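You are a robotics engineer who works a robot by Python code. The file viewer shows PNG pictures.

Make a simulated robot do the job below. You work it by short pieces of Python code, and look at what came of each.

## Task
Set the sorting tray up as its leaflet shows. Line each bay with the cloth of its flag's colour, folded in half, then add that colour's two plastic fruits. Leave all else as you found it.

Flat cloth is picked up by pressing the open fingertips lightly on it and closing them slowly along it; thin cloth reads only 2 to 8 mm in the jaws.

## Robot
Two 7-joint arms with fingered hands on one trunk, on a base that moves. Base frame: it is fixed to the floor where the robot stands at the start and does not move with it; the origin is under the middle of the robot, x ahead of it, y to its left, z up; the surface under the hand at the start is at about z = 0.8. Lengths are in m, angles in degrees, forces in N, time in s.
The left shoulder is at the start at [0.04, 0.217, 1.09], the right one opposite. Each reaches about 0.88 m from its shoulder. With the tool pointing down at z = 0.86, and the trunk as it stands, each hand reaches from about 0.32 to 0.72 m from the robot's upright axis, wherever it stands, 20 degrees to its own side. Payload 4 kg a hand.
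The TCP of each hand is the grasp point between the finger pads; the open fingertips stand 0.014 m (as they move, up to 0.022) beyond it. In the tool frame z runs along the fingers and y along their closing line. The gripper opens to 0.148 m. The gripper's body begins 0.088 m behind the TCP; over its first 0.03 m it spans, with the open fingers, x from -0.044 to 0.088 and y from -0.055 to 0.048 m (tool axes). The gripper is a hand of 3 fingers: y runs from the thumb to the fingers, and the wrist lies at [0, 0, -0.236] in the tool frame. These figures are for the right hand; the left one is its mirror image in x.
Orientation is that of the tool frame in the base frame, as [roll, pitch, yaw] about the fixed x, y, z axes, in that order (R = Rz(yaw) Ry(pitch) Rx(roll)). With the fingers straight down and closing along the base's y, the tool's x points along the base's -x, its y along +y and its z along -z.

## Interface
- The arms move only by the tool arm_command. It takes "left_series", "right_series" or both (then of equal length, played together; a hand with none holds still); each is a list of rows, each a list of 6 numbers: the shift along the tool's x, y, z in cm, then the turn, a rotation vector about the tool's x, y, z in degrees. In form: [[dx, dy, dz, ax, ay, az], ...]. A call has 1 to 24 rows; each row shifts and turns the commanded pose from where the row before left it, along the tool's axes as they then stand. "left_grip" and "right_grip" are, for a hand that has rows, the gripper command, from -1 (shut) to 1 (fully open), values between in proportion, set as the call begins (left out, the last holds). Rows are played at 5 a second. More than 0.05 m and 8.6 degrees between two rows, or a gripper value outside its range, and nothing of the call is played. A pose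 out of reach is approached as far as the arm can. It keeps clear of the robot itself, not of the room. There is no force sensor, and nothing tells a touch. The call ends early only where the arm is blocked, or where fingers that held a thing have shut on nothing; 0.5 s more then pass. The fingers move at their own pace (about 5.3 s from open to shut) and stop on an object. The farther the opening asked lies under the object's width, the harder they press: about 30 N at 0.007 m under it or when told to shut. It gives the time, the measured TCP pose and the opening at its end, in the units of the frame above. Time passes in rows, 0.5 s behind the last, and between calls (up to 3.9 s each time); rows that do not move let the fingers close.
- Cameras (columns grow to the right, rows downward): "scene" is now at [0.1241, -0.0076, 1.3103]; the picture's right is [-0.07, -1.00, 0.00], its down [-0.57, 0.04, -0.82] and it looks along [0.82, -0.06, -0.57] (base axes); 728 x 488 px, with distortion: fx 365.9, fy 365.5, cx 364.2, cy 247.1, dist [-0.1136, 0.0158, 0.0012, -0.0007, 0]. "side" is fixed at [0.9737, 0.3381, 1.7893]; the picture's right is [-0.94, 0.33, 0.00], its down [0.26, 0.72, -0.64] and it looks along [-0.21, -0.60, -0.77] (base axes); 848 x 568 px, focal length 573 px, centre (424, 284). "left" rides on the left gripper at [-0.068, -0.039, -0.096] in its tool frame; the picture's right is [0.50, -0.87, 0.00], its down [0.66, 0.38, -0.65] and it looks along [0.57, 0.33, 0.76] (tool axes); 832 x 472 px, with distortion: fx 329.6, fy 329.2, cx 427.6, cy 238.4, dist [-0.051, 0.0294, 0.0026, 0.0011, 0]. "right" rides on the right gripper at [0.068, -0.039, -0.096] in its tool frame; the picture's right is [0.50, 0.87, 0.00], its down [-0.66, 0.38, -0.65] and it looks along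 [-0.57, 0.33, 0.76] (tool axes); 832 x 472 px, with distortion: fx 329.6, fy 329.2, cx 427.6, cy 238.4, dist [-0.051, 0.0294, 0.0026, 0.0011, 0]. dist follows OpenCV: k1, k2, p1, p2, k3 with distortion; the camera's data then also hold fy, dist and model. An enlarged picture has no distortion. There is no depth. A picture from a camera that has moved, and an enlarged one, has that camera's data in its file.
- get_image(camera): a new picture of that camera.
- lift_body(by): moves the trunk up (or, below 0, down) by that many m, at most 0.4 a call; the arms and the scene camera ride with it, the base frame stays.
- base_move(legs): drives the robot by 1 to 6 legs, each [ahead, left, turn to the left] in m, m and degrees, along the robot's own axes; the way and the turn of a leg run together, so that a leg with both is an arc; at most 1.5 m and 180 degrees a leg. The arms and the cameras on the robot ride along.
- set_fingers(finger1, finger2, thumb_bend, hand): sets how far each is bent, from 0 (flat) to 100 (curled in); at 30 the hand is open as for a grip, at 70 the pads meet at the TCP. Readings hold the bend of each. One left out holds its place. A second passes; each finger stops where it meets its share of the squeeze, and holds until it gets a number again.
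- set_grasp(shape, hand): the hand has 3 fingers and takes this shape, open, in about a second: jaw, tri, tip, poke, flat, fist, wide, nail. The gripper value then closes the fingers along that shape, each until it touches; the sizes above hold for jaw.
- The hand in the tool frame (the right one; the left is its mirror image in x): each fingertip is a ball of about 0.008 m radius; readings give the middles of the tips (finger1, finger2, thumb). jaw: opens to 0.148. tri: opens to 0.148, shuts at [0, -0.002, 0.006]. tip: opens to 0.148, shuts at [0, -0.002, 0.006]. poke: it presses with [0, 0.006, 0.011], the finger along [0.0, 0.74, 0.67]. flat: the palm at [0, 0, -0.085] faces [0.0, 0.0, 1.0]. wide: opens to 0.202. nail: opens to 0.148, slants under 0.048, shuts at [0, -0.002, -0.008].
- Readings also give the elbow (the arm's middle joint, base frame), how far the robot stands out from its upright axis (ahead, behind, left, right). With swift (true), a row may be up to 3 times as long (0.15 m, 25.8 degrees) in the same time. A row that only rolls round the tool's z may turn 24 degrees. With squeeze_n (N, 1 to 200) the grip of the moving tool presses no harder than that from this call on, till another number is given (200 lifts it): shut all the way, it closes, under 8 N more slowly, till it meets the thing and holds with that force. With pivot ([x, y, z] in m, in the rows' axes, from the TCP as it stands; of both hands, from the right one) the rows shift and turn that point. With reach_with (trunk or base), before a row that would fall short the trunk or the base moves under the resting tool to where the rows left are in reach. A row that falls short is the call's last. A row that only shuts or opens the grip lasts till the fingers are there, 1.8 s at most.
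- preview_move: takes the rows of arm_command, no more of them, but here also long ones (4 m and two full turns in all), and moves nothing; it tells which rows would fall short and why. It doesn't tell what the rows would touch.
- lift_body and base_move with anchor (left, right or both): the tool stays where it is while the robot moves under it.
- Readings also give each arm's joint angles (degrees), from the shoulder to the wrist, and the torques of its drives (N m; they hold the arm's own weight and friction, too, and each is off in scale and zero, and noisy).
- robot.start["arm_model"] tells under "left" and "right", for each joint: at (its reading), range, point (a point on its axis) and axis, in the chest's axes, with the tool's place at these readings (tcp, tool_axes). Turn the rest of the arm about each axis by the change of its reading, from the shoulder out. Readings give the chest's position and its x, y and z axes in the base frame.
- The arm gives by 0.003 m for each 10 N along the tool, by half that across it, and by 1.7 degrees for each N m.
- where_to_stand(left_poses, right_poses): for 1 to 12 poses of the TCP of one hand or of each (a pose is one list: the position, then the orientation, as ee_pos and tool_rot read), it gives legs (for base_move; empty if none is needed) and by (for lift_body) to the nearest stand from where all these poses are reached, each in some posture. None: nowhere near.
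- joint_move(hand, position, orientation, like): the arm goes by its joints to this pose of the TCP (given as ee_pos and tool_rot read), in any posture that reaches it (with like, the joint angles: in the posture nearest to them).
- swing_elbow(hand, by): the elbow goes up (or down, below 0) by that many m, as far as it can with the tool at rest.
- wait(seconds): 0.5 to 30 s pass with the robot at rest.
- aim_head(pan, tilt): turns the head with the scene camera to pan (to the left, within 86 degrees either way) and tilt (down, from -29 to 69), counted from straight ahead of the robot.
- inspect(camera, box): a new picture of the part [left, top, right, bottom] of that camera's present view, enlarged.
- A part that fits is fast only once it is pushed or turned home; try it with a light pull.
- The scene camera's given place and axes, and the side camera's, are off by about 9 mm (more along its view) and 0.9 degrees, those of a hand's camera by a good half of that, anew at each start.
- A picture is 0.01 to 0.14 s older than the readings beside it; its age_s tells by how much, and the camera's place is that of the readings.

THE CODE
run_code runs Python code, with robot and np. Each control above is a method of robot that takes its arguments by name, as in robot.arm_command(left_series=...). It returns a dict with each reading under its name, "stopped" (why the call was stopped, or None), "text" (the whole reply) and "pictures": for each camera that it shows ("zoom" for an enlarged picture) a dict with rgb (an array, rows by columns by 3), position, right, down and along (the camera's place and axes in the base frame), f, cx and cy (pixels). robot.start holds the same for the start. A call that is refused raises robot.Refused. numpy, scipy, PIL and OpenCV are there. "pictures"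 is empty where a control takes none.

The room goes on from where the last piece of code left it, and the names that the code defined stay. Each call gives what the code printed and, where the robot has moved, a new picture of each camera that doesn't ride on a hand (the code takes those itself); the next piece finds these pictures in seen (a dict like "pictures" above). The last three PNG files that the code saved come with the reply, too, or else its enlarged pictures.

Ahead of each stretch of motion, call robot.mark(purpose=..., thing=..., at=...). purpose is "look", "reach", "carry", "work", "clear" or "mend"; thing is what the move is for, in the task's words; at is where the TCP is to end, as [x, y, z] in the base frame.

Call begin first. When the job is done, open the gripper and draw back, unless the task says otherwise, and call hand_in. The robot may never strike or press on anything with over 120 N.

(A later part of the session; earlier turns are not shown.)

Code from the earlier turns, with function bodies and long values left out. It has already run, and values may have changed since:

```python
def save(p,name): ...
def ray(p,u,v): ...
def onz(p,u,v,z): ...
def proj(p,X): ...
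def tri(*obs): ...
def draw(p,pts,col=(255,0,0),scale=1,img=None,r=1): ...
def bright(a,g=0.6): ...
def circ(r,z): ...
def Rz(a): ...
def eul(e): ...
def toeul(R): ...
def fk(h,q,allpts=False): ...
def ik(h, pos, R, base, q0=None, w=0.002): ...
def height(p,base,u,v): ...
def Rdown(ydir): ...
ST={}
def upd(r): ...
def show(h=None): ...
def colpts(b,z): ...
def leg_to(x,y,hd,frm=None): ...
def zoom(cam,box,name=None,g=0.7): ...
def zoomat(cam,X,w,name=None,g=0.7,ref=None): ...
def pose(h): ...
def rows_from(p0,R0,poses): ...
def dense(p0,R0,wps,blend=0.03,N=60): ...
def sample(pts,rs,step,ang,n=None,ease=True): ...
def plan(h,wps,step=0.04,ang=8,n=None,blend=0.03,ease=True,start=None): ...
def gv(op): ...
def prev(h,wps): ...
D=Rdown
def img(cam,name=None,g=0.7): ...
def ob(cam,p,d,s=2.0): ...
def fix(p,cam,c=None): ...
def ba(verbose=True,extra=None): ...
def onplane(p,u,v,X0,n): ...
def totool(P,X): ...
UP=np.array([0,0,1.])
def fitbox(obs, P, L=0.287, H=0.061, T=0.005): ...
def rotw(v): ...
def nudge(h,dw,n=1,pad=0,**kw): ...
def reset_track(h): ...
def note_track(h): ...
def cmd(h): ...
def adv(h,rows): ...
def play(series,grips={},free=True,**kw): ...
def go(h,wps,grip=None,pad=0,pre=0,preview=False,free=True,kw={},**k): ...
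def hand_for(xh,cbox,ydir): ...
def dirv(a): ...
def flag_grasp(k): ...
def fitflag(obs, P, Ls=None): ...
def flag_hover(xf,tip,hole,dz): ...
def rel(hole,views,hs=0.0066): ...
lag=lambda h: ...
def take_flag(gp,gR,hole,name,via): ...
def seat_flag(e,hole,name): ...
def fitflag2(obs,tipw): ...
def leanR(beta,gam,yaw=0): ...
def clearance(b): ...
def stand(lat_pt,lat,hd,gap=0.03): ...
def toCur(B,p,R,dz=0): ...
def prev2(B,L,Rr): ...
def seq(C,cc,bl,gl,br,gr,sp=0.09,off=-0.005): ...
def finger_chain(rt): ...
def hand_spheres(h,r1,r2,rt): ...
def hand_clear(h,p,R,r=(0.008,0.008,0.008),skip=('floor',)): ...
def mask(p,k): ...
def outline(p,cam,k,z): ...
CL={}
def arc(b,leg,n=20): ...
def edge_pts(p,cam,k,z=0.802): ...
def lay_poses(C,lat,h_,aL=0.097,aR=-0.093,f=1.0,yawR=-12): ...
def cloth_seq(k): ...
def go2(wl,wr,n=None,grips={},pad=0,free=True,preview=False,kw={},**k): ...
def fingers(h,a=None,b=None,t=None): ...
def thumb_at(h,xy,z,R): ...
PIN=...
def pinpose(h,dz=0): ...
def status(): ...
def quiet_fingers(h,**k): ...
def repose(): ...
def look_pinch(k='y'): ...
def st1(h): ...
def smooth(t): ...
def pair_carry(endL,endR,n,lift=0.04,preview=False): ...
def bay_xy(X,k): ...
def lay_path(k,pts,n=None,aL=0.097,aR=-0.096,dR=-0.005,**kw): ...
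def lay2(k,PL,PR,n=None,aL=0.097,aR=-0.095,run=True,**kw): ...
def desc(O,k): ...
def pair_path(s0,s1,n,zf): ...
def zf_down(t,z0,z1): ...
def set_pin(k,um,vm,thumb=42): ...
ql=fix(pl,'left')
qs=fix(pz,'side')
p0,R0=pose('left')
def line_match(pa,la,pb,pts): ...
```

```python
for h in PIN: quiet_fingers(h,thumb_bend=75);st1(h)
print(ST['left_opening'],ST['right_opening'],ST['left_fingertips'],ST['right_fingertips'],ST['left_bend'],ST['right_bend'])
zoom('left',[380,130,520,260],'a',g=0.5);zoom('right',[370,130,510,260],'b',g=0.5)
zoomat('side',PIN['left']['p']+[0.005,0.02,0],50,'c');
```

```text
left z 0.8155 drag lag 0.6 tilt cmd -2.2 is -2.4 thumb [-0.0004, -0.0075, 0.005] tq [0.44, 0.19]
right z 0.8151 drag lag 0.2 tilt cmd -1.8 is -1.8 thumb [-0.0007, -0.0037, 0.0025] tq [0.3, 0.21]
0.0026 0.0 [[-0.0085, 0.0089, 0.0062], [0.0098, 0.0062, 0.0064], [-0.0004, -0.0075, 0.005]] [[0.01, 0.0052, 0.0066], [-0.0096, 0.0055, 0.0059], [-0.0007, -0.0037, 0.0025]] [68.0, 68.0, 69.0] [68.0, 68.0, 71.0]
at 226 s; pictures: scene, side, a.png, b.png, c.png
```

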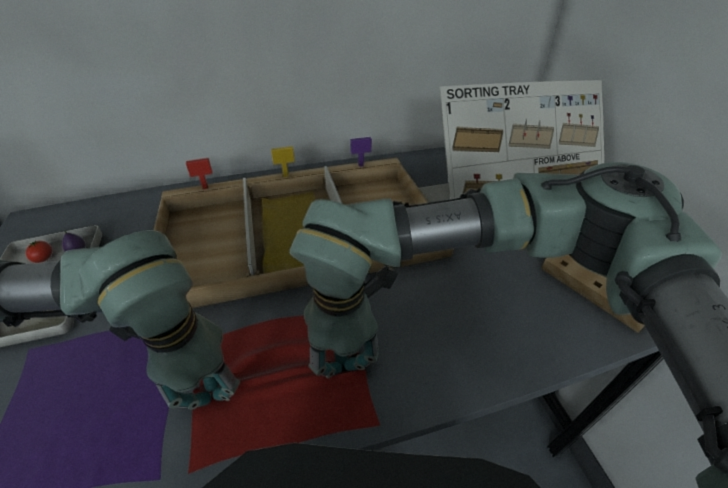

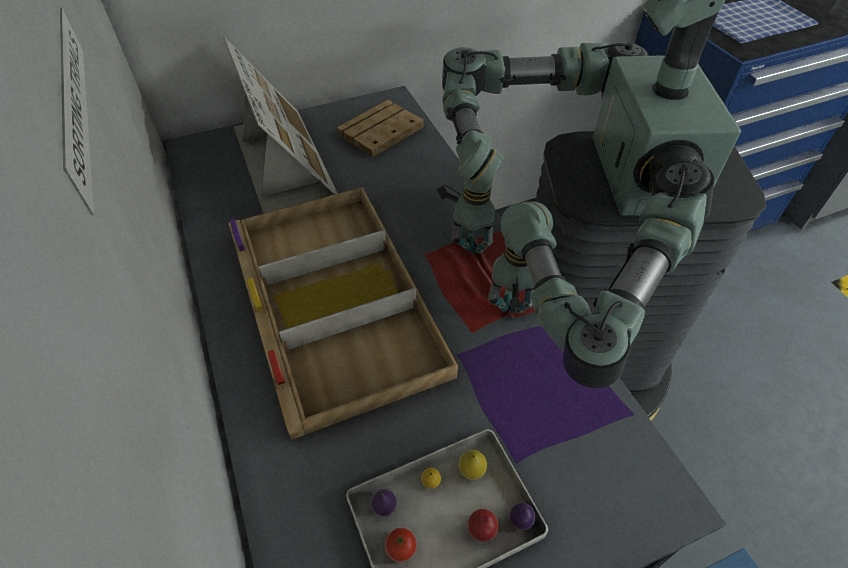

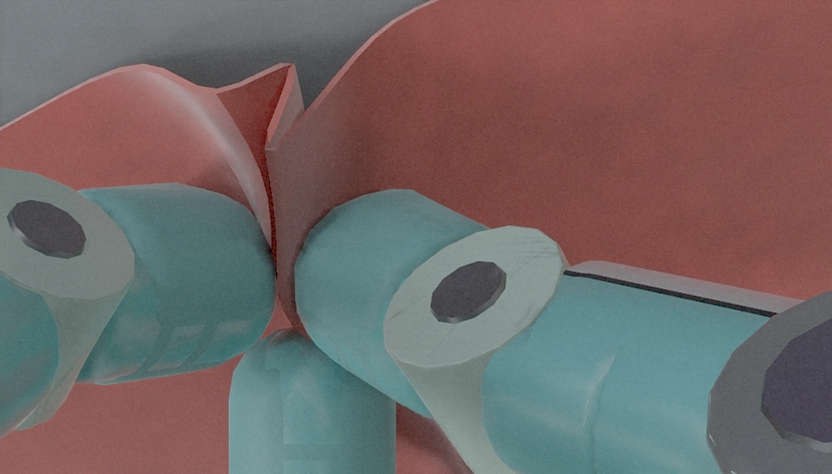

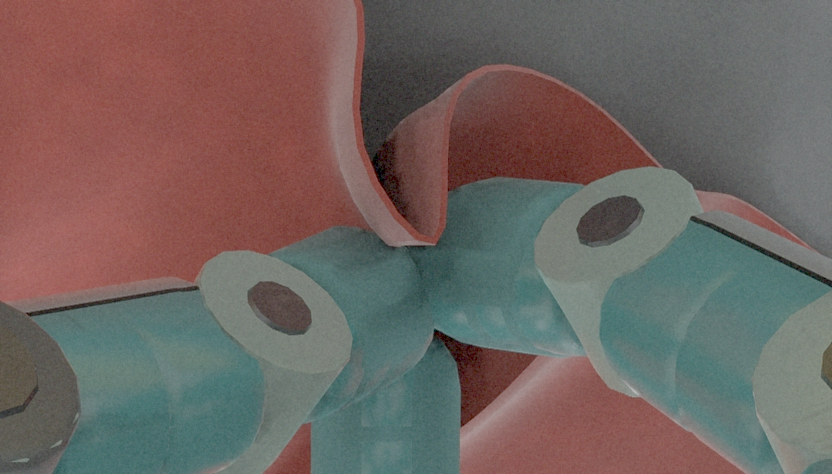

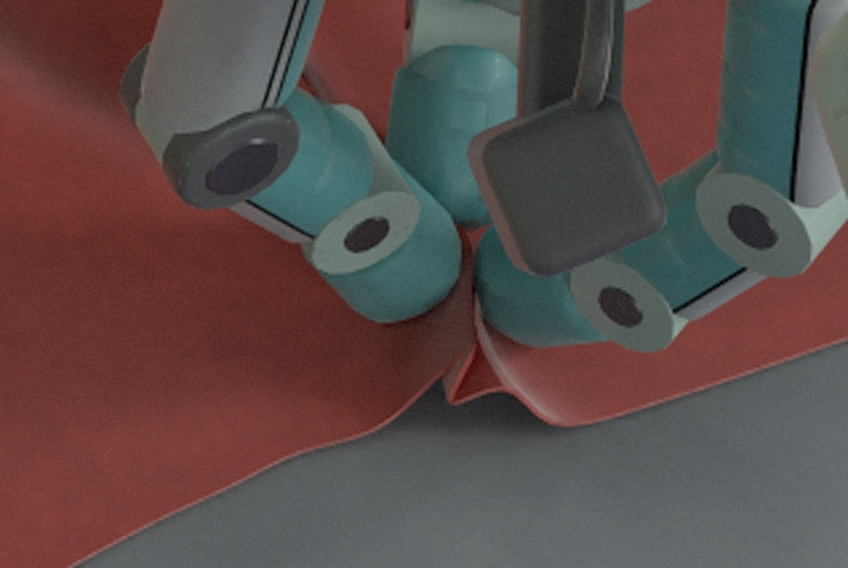

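```python
zoomat('side',PIN['right']['p']+[0.005,-0.0,0],55,'c',g=0.5)
zoomat('scene',PIN['right']['p']+[0.005,-0.0,0],80,'a',g=0.5)
zoom('right',[300,80,560,300],'b',g=0.5);
```

```text
at 226 s; pictures: c.png, a.png, b.png
```

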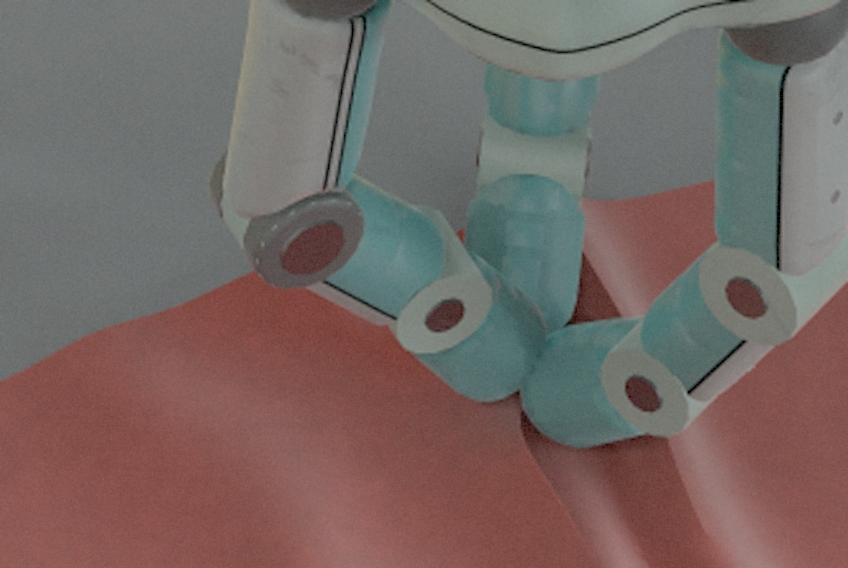

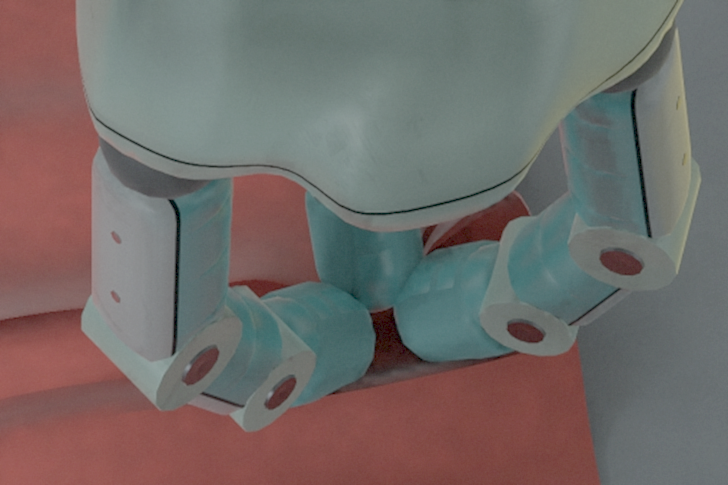

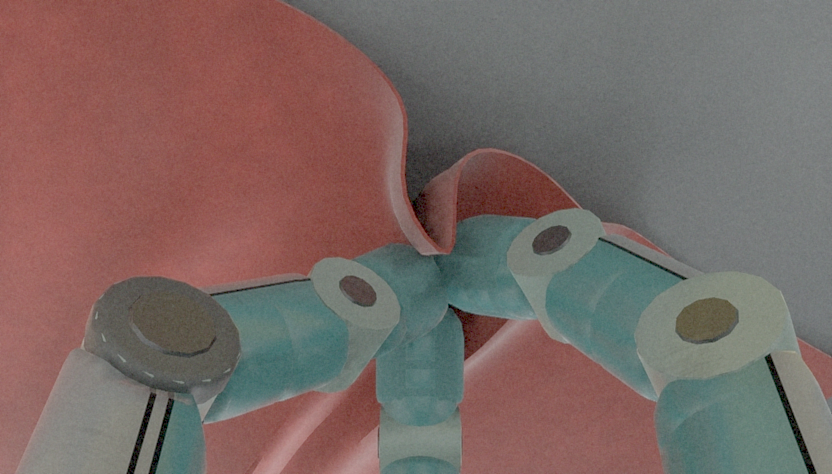

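```python
robot.mark(purpose='mend',thing='red cloth',at=[float(x) for x in PIN['right']['p']])
PIN['right']['tilt']=0
go('right',[pinpose('right',0.013)],n=2)
zoom('right',[300,80,560,300],'a',g=0.5)
zoomat('side',PIN['right']['p']+[0.005,-0.0,0],70,'c',g=0.5)
print(ST['right_fingertips'])
```

```text
right rows 2 at [ 0.5617 -0.5159  0.8254] meas-cmd mm [-0.8 -0.5  0.2] deg [-0.11  0.19  0.18] open 0.0
[[0.0102, 0.0073, 0.0057], [-0.0101, 0.0073, 0.0067], [0.0002, -0.0018, 0.0021]]
at 227 s; pictures: scene, side, a.png, c.png
```

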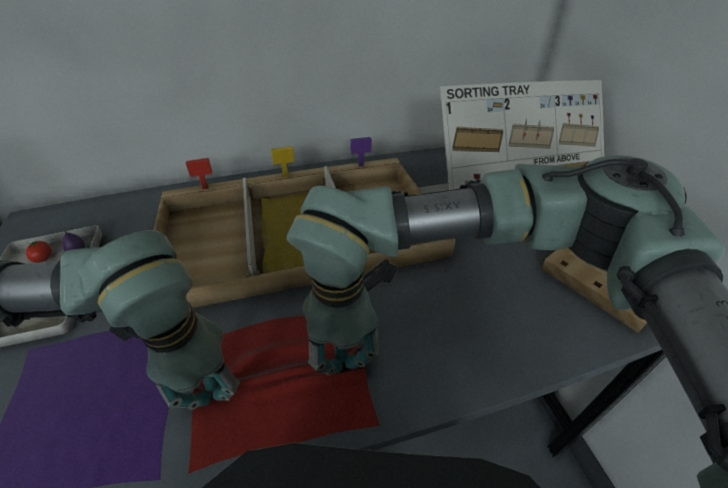

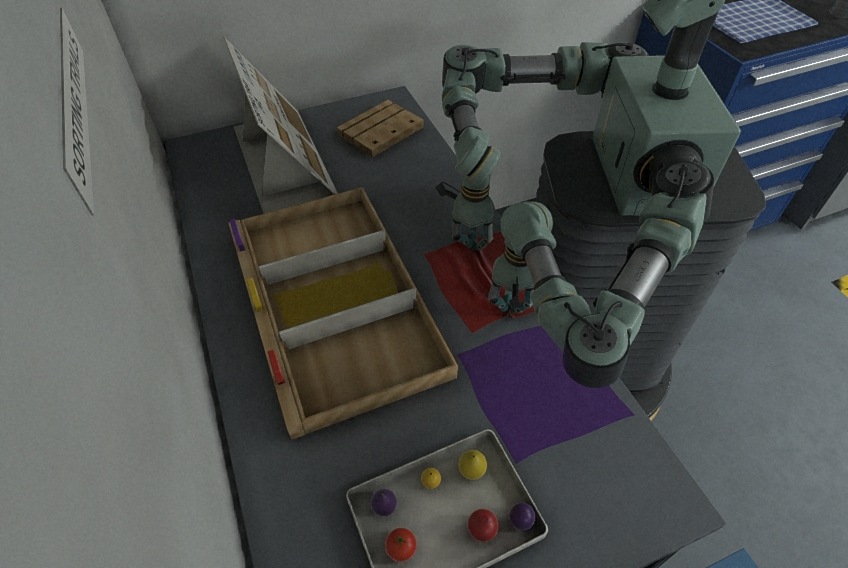

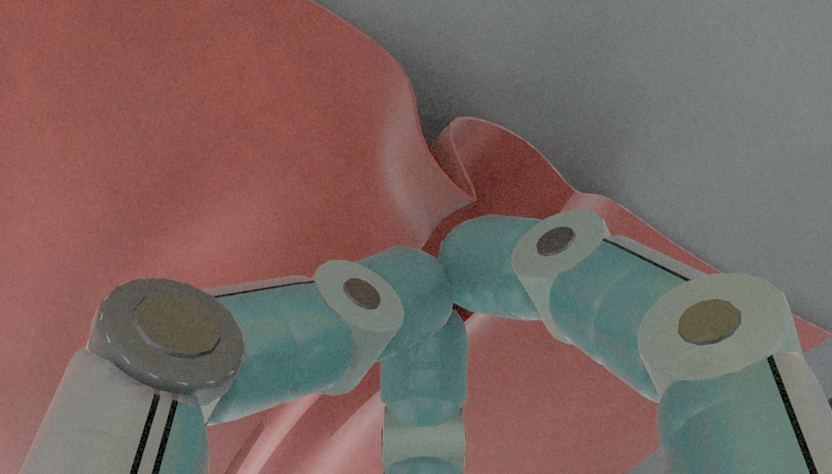

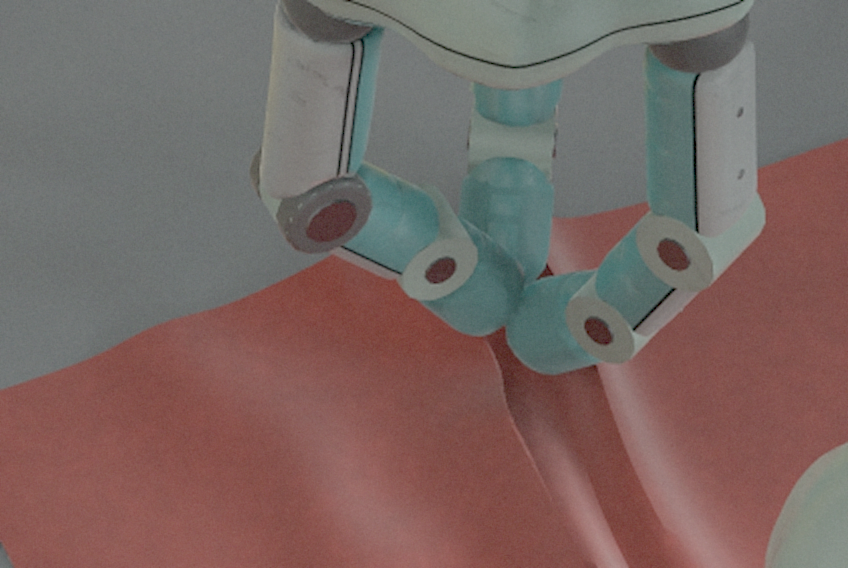

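```python
quiet_fingers('right',thumb_bend=55)
prr=zoom('right',[280,60,600,300],'a',g=0.5)
psr=zoomat('side',PIN['right']['p']+[0.02,-0.0,0],90,'c',g=0.5)
phr=zoomat('scene',PIN['right']['p']+[0.01,0.03,0],170,'b',g=0.5)
print(ST['right_fingertips'])
```

```text
[[0.0102, 0.006, 0.0054], [-0.0099, 0.0055, 0.0065], [0.0003, -0.0347, 0.0058]]
at 228 s; pictures: scene, side, a.png, c.png, b.png
```

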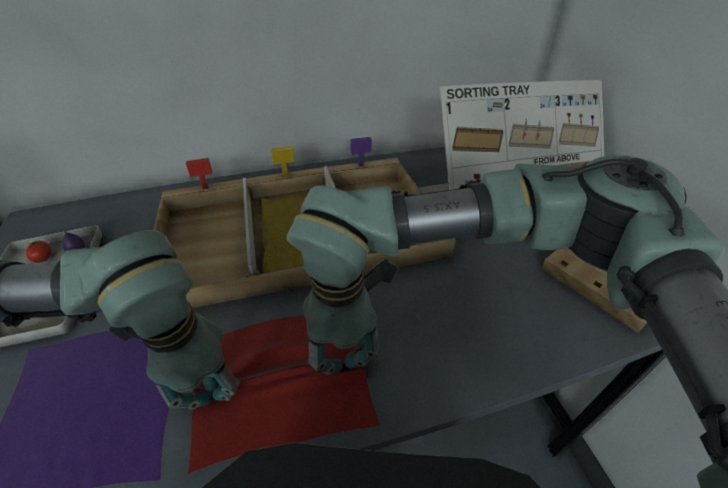

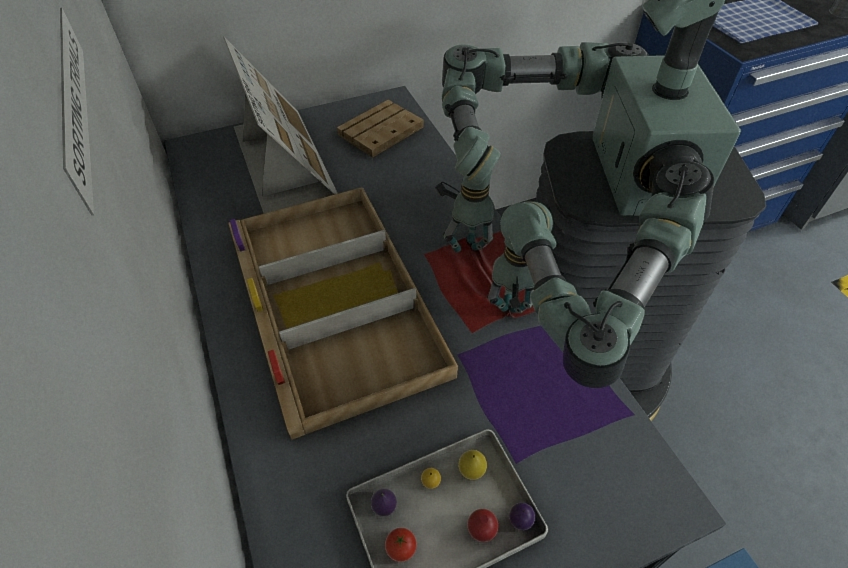

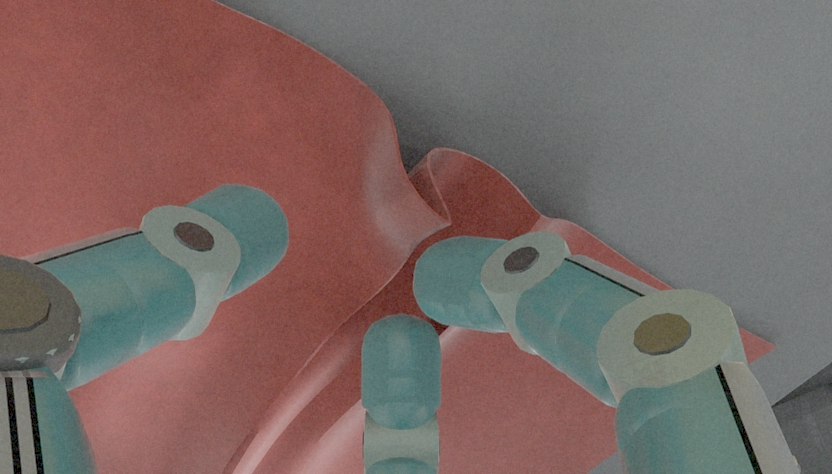

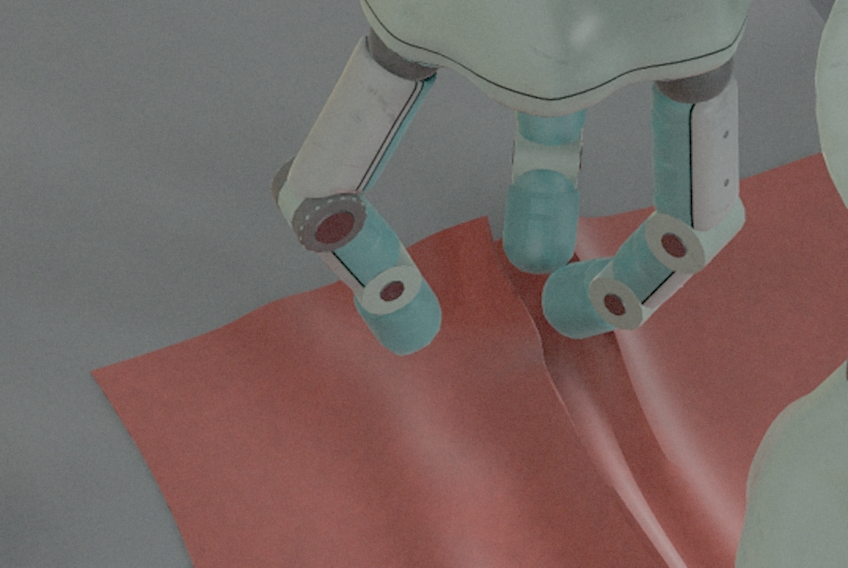

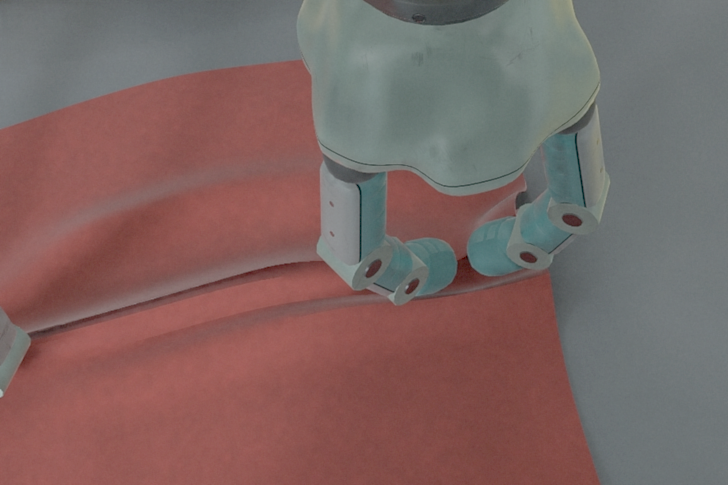

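```python
qr,qs,qh=fix(prr,'right'),fix(psr,'side'),fix(phr,'scene');p0,R0=pose('right')
cc,ang=CL['r'];u=dirv(ang);v=dirv(ang+90)
uv=lambda X: np.array([(X-cc)@u,(X-cc)@v,X[2]]).round(4)
print('TCP',uv(p0),'left TCP',uv(pose('left')[0]))
X,e=tri((qr,450,222),(qs,488,215));print('crest edge',uv(X),e)
X,e=tri((qr,543,216),(qh,550,267));print('near wave edge',uv(X),e)
for X in line_match(qr,((400,270),(300,365)),qs,[(510,280),(530,320),(543,345),(550,380),(570,415)]): print('crest',uv(X))
for X in line_match(qr,((450,330),(305,470)),qs,[(615,335),(630,385),(650,430)]): print('wave',uv(X))
print('far corner',uv(onz(qs,91,371,0.802)),'near corner',uv(onz(qr,775,346,0.802)))
print('far wave',uv(onz(qs,280,300,0.806)),uv(onz(qs,380,385,0.806)),uv(onz(qs,470,490,0.806)))
```

```text
TCP [-0.0306 -0.0934  0.8255] left TCP [-0.0293  0.0967  0.8155]
crest edge [-0.0289 -0.1153  0.8216] [0.0, 0.0]
near wave edge [-0.0469 -0.1232  0.8146] [0.0007, 0.0007]
crest [-0.0244 -0.0926  0.8217]
crest [-0.0276 -0.0864  0.8121]
crest [-0.0301 -0.083   0.8053]
crest [-0.0232 -0.0656  0.8126]
crest [-0.0283 -0.0629  0.8005]
wave [-0.0418 -0.0682  0.8187]
wave [-0.0333 -0.0439  0.8283]
wave [-0.0308 -0.0279  0.8293]
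far corner [ 0.0765 -0.1205  0.802 ] near corner [-0.1286 -0.1187  0.802 ]
far wave [ 0.0248 -0.1216  0.806 ] [ 0.0135 -0.0855  0.806 ] [ 0.0074 -0.0453  0.806 ]
at 228 s; pictures: none, as the robot has not moved
```

```python
pz=zoomat('side',PIN['left']['p']+[0.03,0.0,0],130,'c',g=0.5)
O=edge_pts(pz,'side','r');X=np.array([uv(o) for o in O])
print('far-left',X[np.argmax(X[:,0]+X[:,1])])
for b in (-0.05,0,0.05,0.1):
    m=np.abs(X[:,1]-b)<0.006
    if m.any(): print(b,X[m,0].max())
ph=zoom('scene',[130,270,440,478],'a',g=0.5);O=edge_pts(ph,'scene','r');X=np.array([uv(o) for o in O])
print('near-left',X[np.argmax(-X[:,0]+X[:,1])],'near-right',X[np.argmax(-X[:,0]-X[:,1])])
zoom('left',[250,0,700,300],'b',g=0.5);
```

```text
far-left [0.0682 0.1278 0.802 ]
-0.05 0.0789
0 0.083
0.05 0.0789
0.1 0.072
near-left [-0.132   0.1285  0.802 ] near-right [-0.1306 -0.1207  0.802 ]
at 228 s; pictures: c.png, a.png, b.png
```

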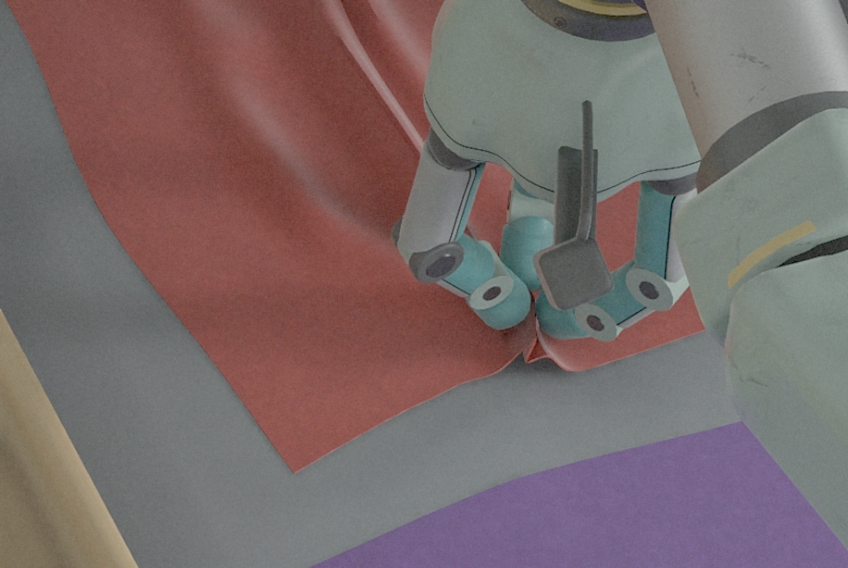

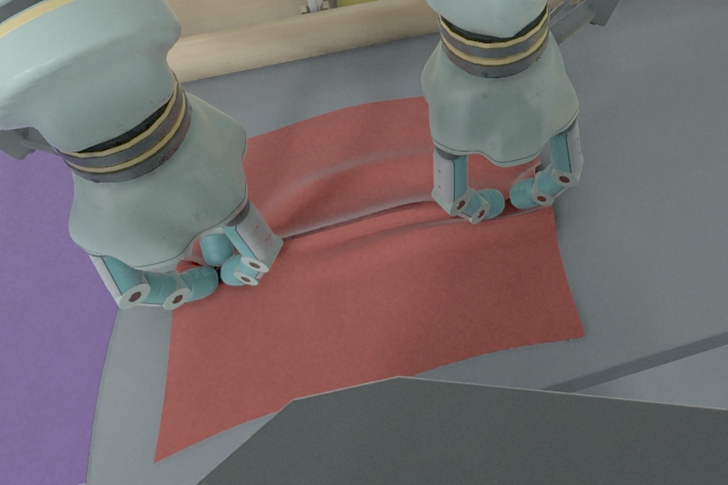

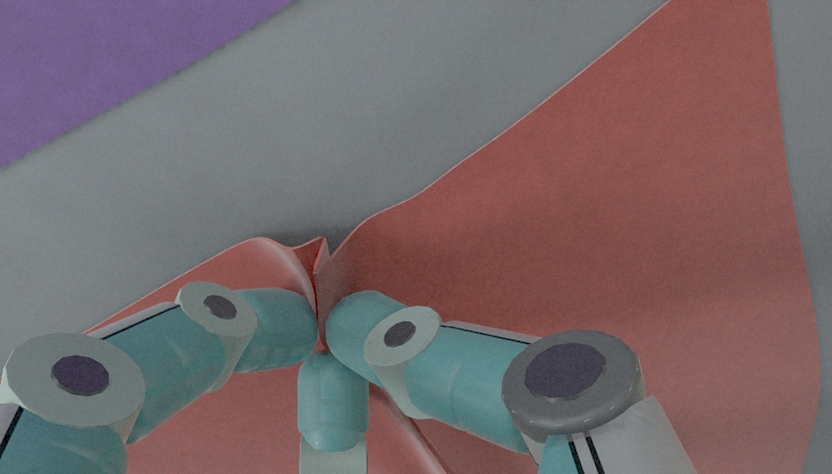

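```python
quiet_fingers('right',thumb_bend=45)
PIN['right']['p']=cc+u*(-0.0525)+v*(-0.094)+UP*0.8122;PIN['right']['tilt']=1.2
pa=pose('right')[0]
go('right',[(pa-u*0.005+UP*0.005,pinpose('right')[1]),pinpose('right',0.018),pinpose('right')],n=7,free=False,blend=0.005)
st1('right');print(ST['right_fingertips'])
zoom('right',[280,60,600,300],'a',g=0.5);zoomat('side',PIN['right']['p']+[0.02,-0.0,0],90,'c',g=0.5);
```

```text
right rows 7 at [ 0.5398 -0.5179  0.8152] meas-cmd mm [-0.2 -0.3  3. ] deg [ 0.11 -0.09  0.18] open 0.0461
right z 0.8152 drag lag -0.2 tilt cmd 1.2 is 1.1 thumb [-0.0001, -0.0545, 0.0062] tq [-0.2, -0.23]
[[0.0102, 0.006, 0.0054], [-0.0099, 0.0055, 0.0065], [-0.0001, -0.0545, 0.0062]]
at 230 s; pictures: scene, side, a.png, c.png
```

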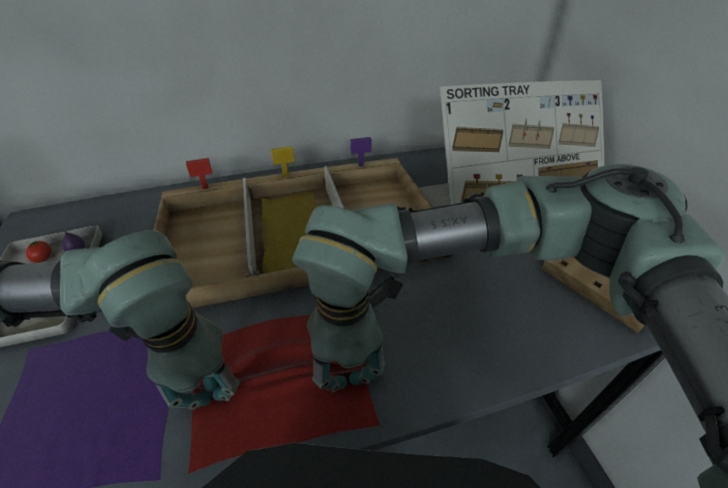

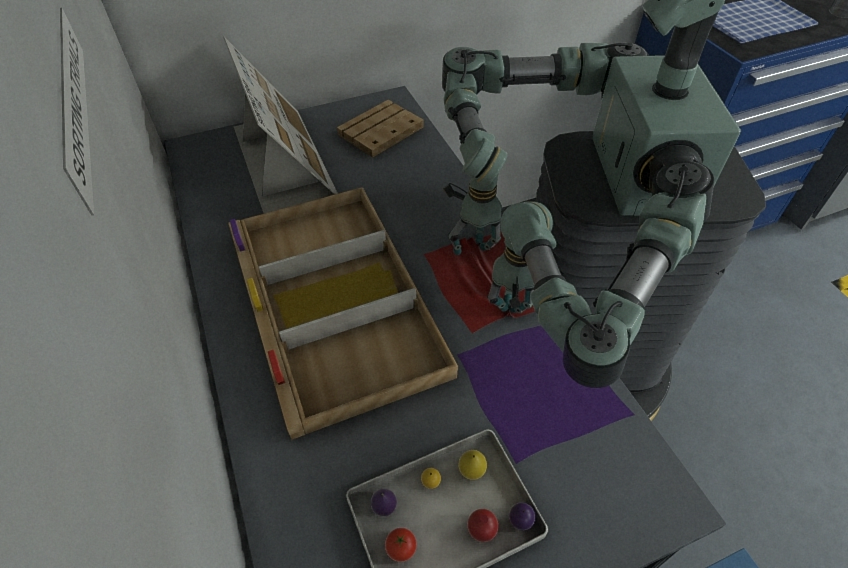

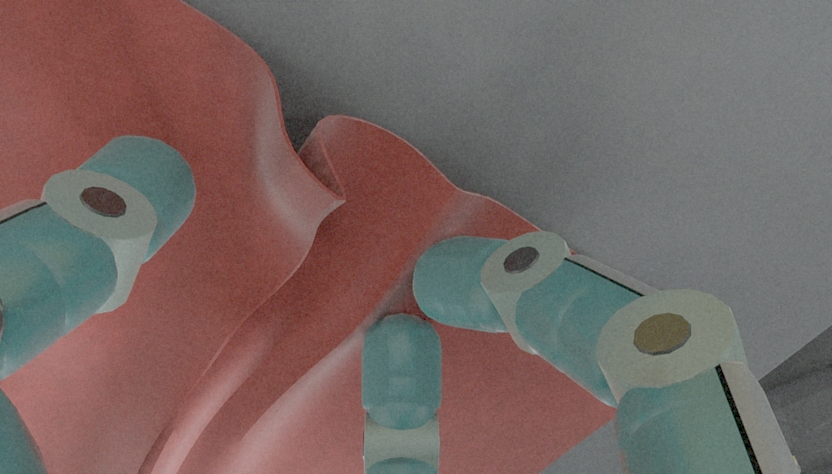

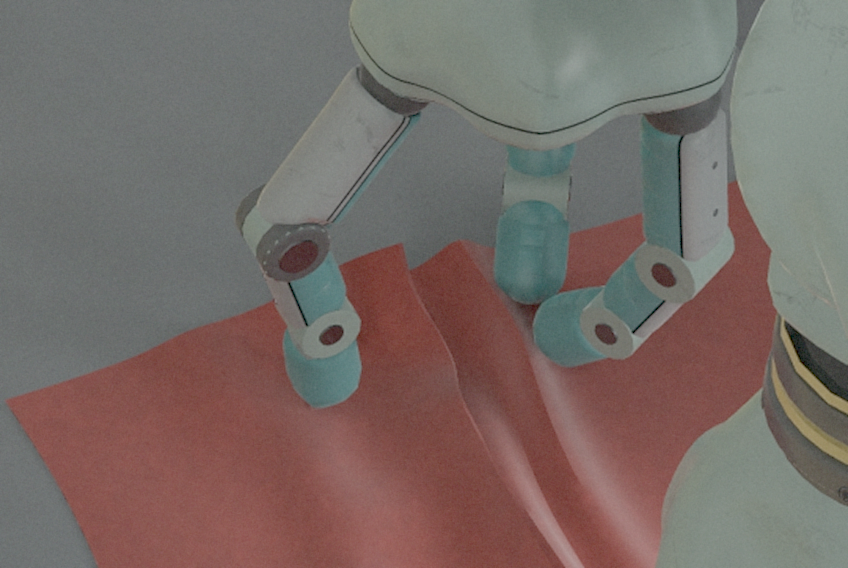

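```python
def close_steps(hs,steps):
    for t_ in steps:
        ch=False
        for h in hs:
            quiet_fingers(h,thumb_bend=t_);st1(h)
        for h in hs:
            dz=pose(h)[0][2]-0.8152;r_=-ST[h+'_fingertips'][2][1]
            if dz>0.0002: PIN[h]['tilt']-=min(1.5,np.degrees(dz/r_)+0.4);ch=True
        if ch: repose()
close_steps(['right'],(51,56,60))
zoom('right',[280,60,600,300],'a',g=0.5);zoomat('side',PIN['right']['p']+[0.02,-0.0,0],90,'c',g=0.5);
```

```text
right z 0.8152 drag lag 0.7 tilt cmd 1.2 is 0.7 thumb [-0.0002, -0.0472, 0.006] tq [0.24, 0.07]
right z 0.8156 drag lag 2.0 tilt cmd 1.2 is 0.4 thumb [-0.0004, -0.0392, 0.0068] tq [0.76, 0.44]
left rows 1 at [ 0.5532 -0.3261  0.8155] meas-cmd mm [ 0.4 -0.4  3.3] deg [-0.19 -0.11  0.08] open 0.0026
right rows 1 at [ 0.5415 -0.5175  0.8153] meas-cmd mm [1.5 0.1 3.1] deg [ 0.22 -0.4   0.18] open 0.0302
right z 0.8153 drag lag 1.6 tilt cmd 0.2 is -0.2 thumb [-0.0001, -0.0297, 0.0059] tq [0.65, 0.24]
at 234 s; pictures: scene, side, a.png, c.png
```

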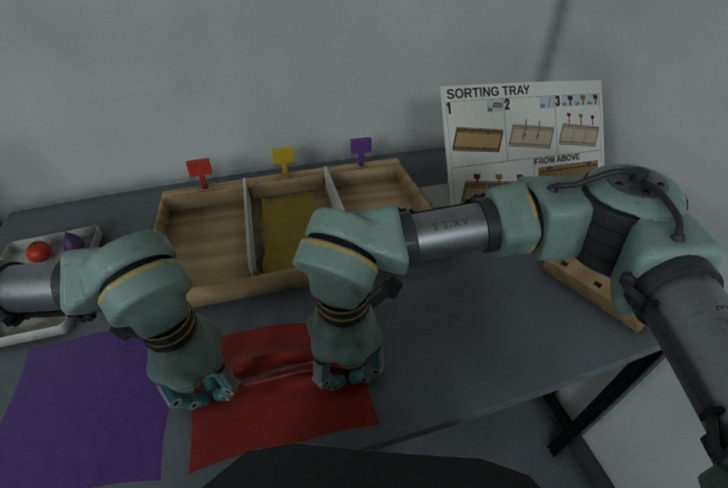

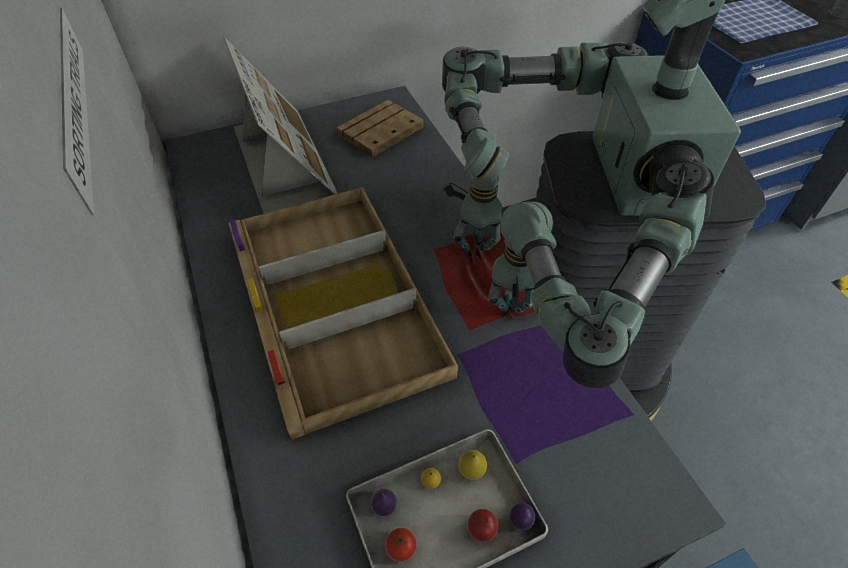

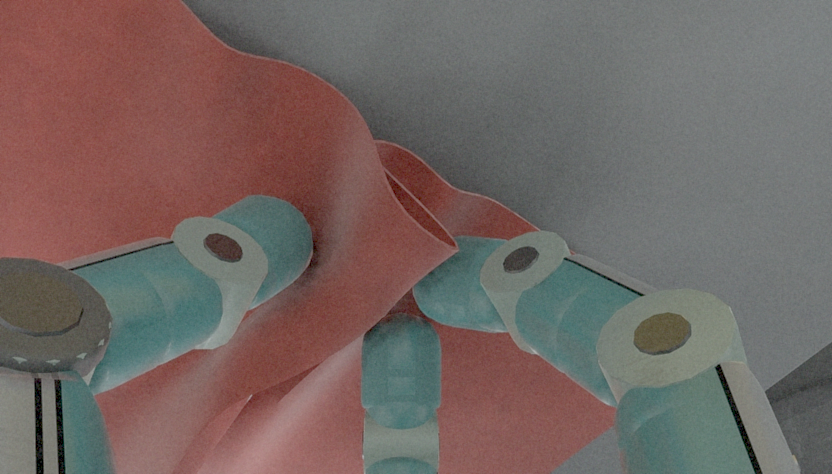

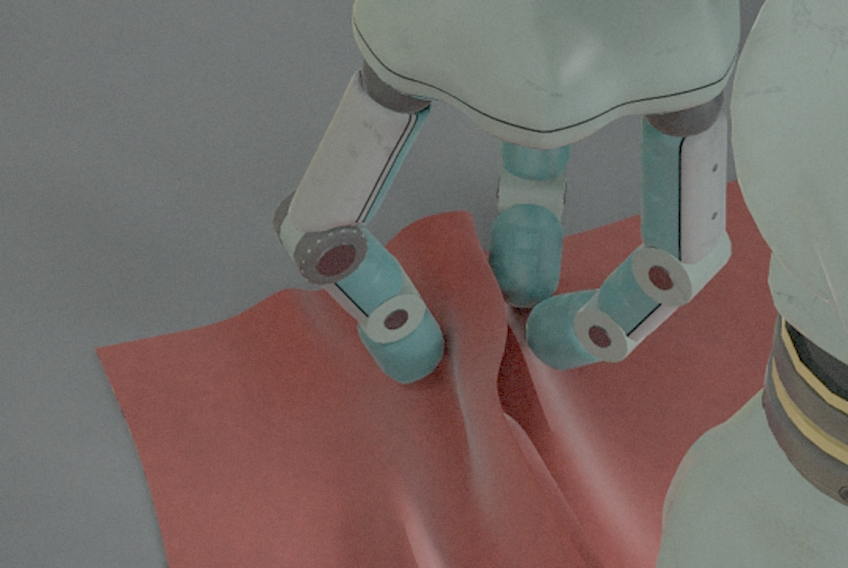

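```python
close_steps(['right'],(64,68))
zoom('right',[280,60,600,300],'b',g=0.5)
quiet_fingers('right',thumb_bend=75);st1('right')
print(ST['left_opening'],ST['right_opening'],ST['right_fingertips'],ST['right_bend'])
zoom('right',[280,60,600,300],'a',g=0.5);zoomat('side',PIN['right']['p']+[0.02,-0.0,0],90,'c',g=0.5);
```

```text
right z 0.8164 drag lag 3.2 tilt cmd 0.2 is -0.5 thumb [0.0006, -0.0239, 0.0079] tq [1.0, 0.51]
left rows 1 at [ 0.5533 -0.326   0.8155] meas-cmd mm [ 0.5 -0.3  3.3] deg [-0.19 -0.11  0.08] open 0.0026
right rows 1 at [ 0.5419 -0.5173  0.8158] meas-cmd mm [1.9 0.3 3.6] deg [ 0.22 -0.3   0.18] open 0.0157
right z 0.8163 drag lag 2.5 tilt cmd -1.3 is -1.7 thumb [-0.0002, -0.0175, 0.0077] tq [1.01, 0.55]
left rows 1 at [ 0.5533 -0.326   0.8155] meas-cmd mm [ 0.5 -0.3  3.3] deg [-0.19 -0.11  0.08] open 0.0026
right rows 1 at [ 0.5413 -0.5176  0.8156] meas-cmd mm [ 1.3 -0.   3.4] deg [ 0.02 -0.31  0.18] open 0.0083
right z 0.8155 drag lag 1.5 tilt cmd -2.8 is -2.9 thumb [0.0003, -0.0075, 0.0034] tq [0.61, 0.43]
0.0026 0.0022 [[0.0097, 0.0069, 0.0067], [-0.0099, 0.0068, 0.006], [0.0003, -0.0075, 0.0034]] [68.0, 68.0, 69.0]
at 238 s; pictures: scene, side, b.png, a.png, c.png
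```

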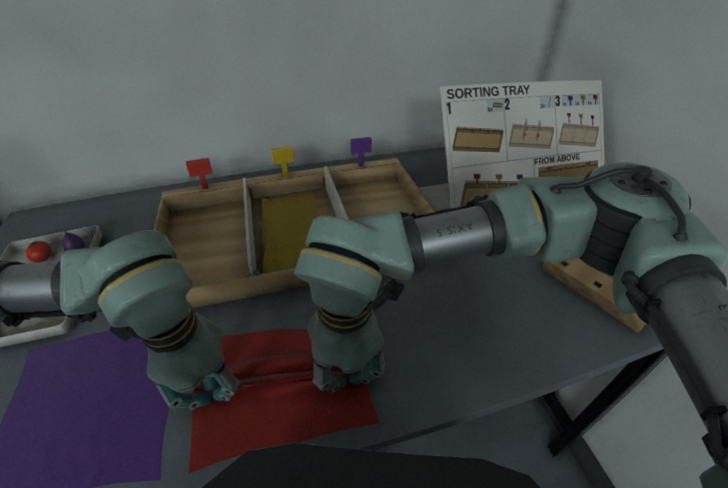

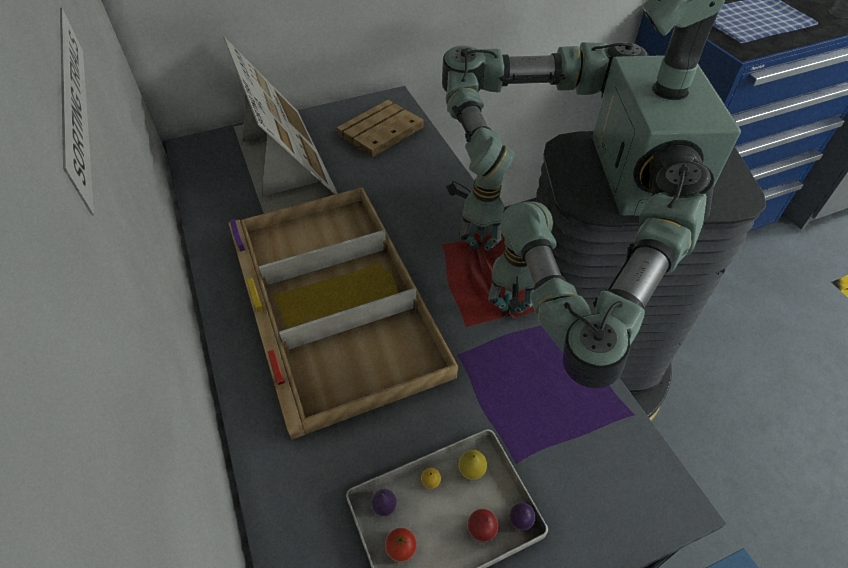

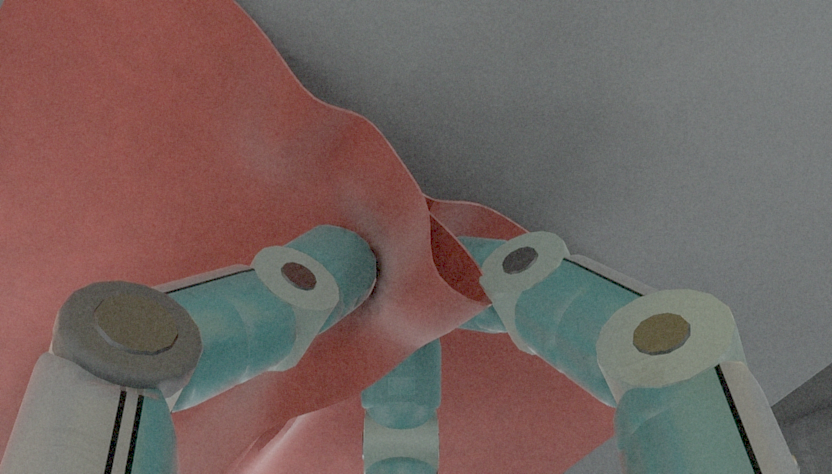

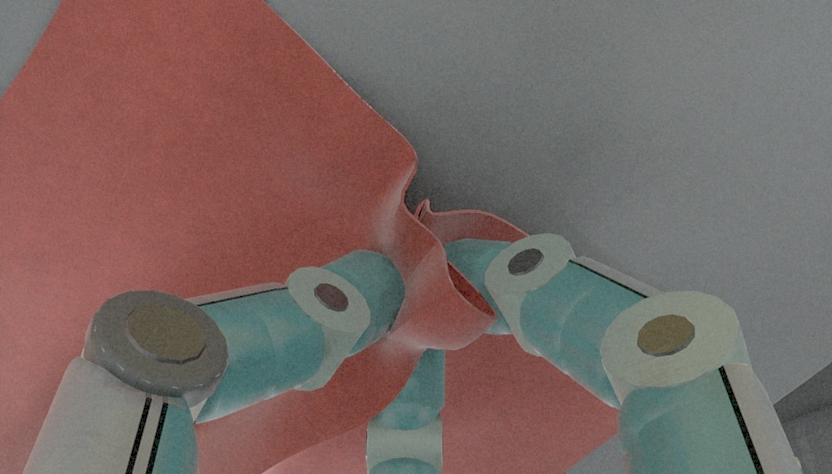

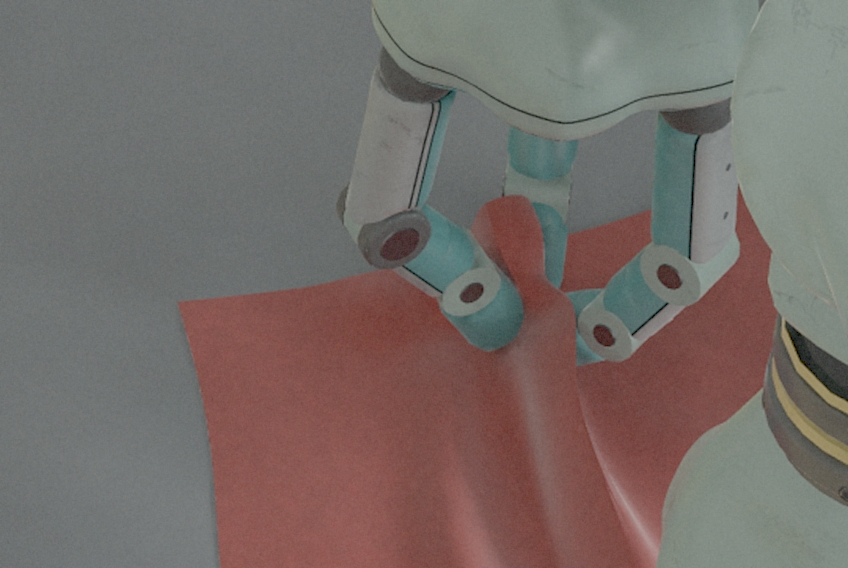

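```python
ang=float(ang)
gL=cc+u*(-0.030)+v*0.097;gR=cc+u*(-0.032)+v*(-0.0925)
robot.mark(purpose='work',thing='red cloth',at=[float(gL[0]),float(gL[1]),0.99])
go2([(gL+UP*0.86,D(180+ang)),(gL+UP*0.99,D(180+ang))],[(gR-u*0.008+UP*0.845,D(180+ang)),(gR+UP*0.972,D(180+ang))],n=12)
print(ST['left_opening'],ST['right_opening'])
mid=(gL+gR)/2+UP*0.93
ps1=zoomat('side',mid,220,'c',g=0.6);ph1=zoomat('scene',mid,420,'a',g=0.6);img('right','b')
None
```

```text
left rows 12 at [ 0.5529 -0.3256  0.9908] meas-cmd mm [0.2 0.1 0.8] deg [0.29 0.22 0.08] open 0.001
right rows 12 at [ 0.5606 -0.5153  0.9722] meas-cmd mm [ 0.2 -0.3  0.2] deg [-0.01  0.1   0.08] open 0.0016
0.001 0.0016
at 241 s; pictures: scene, side, c.png, a.png, b.png
```

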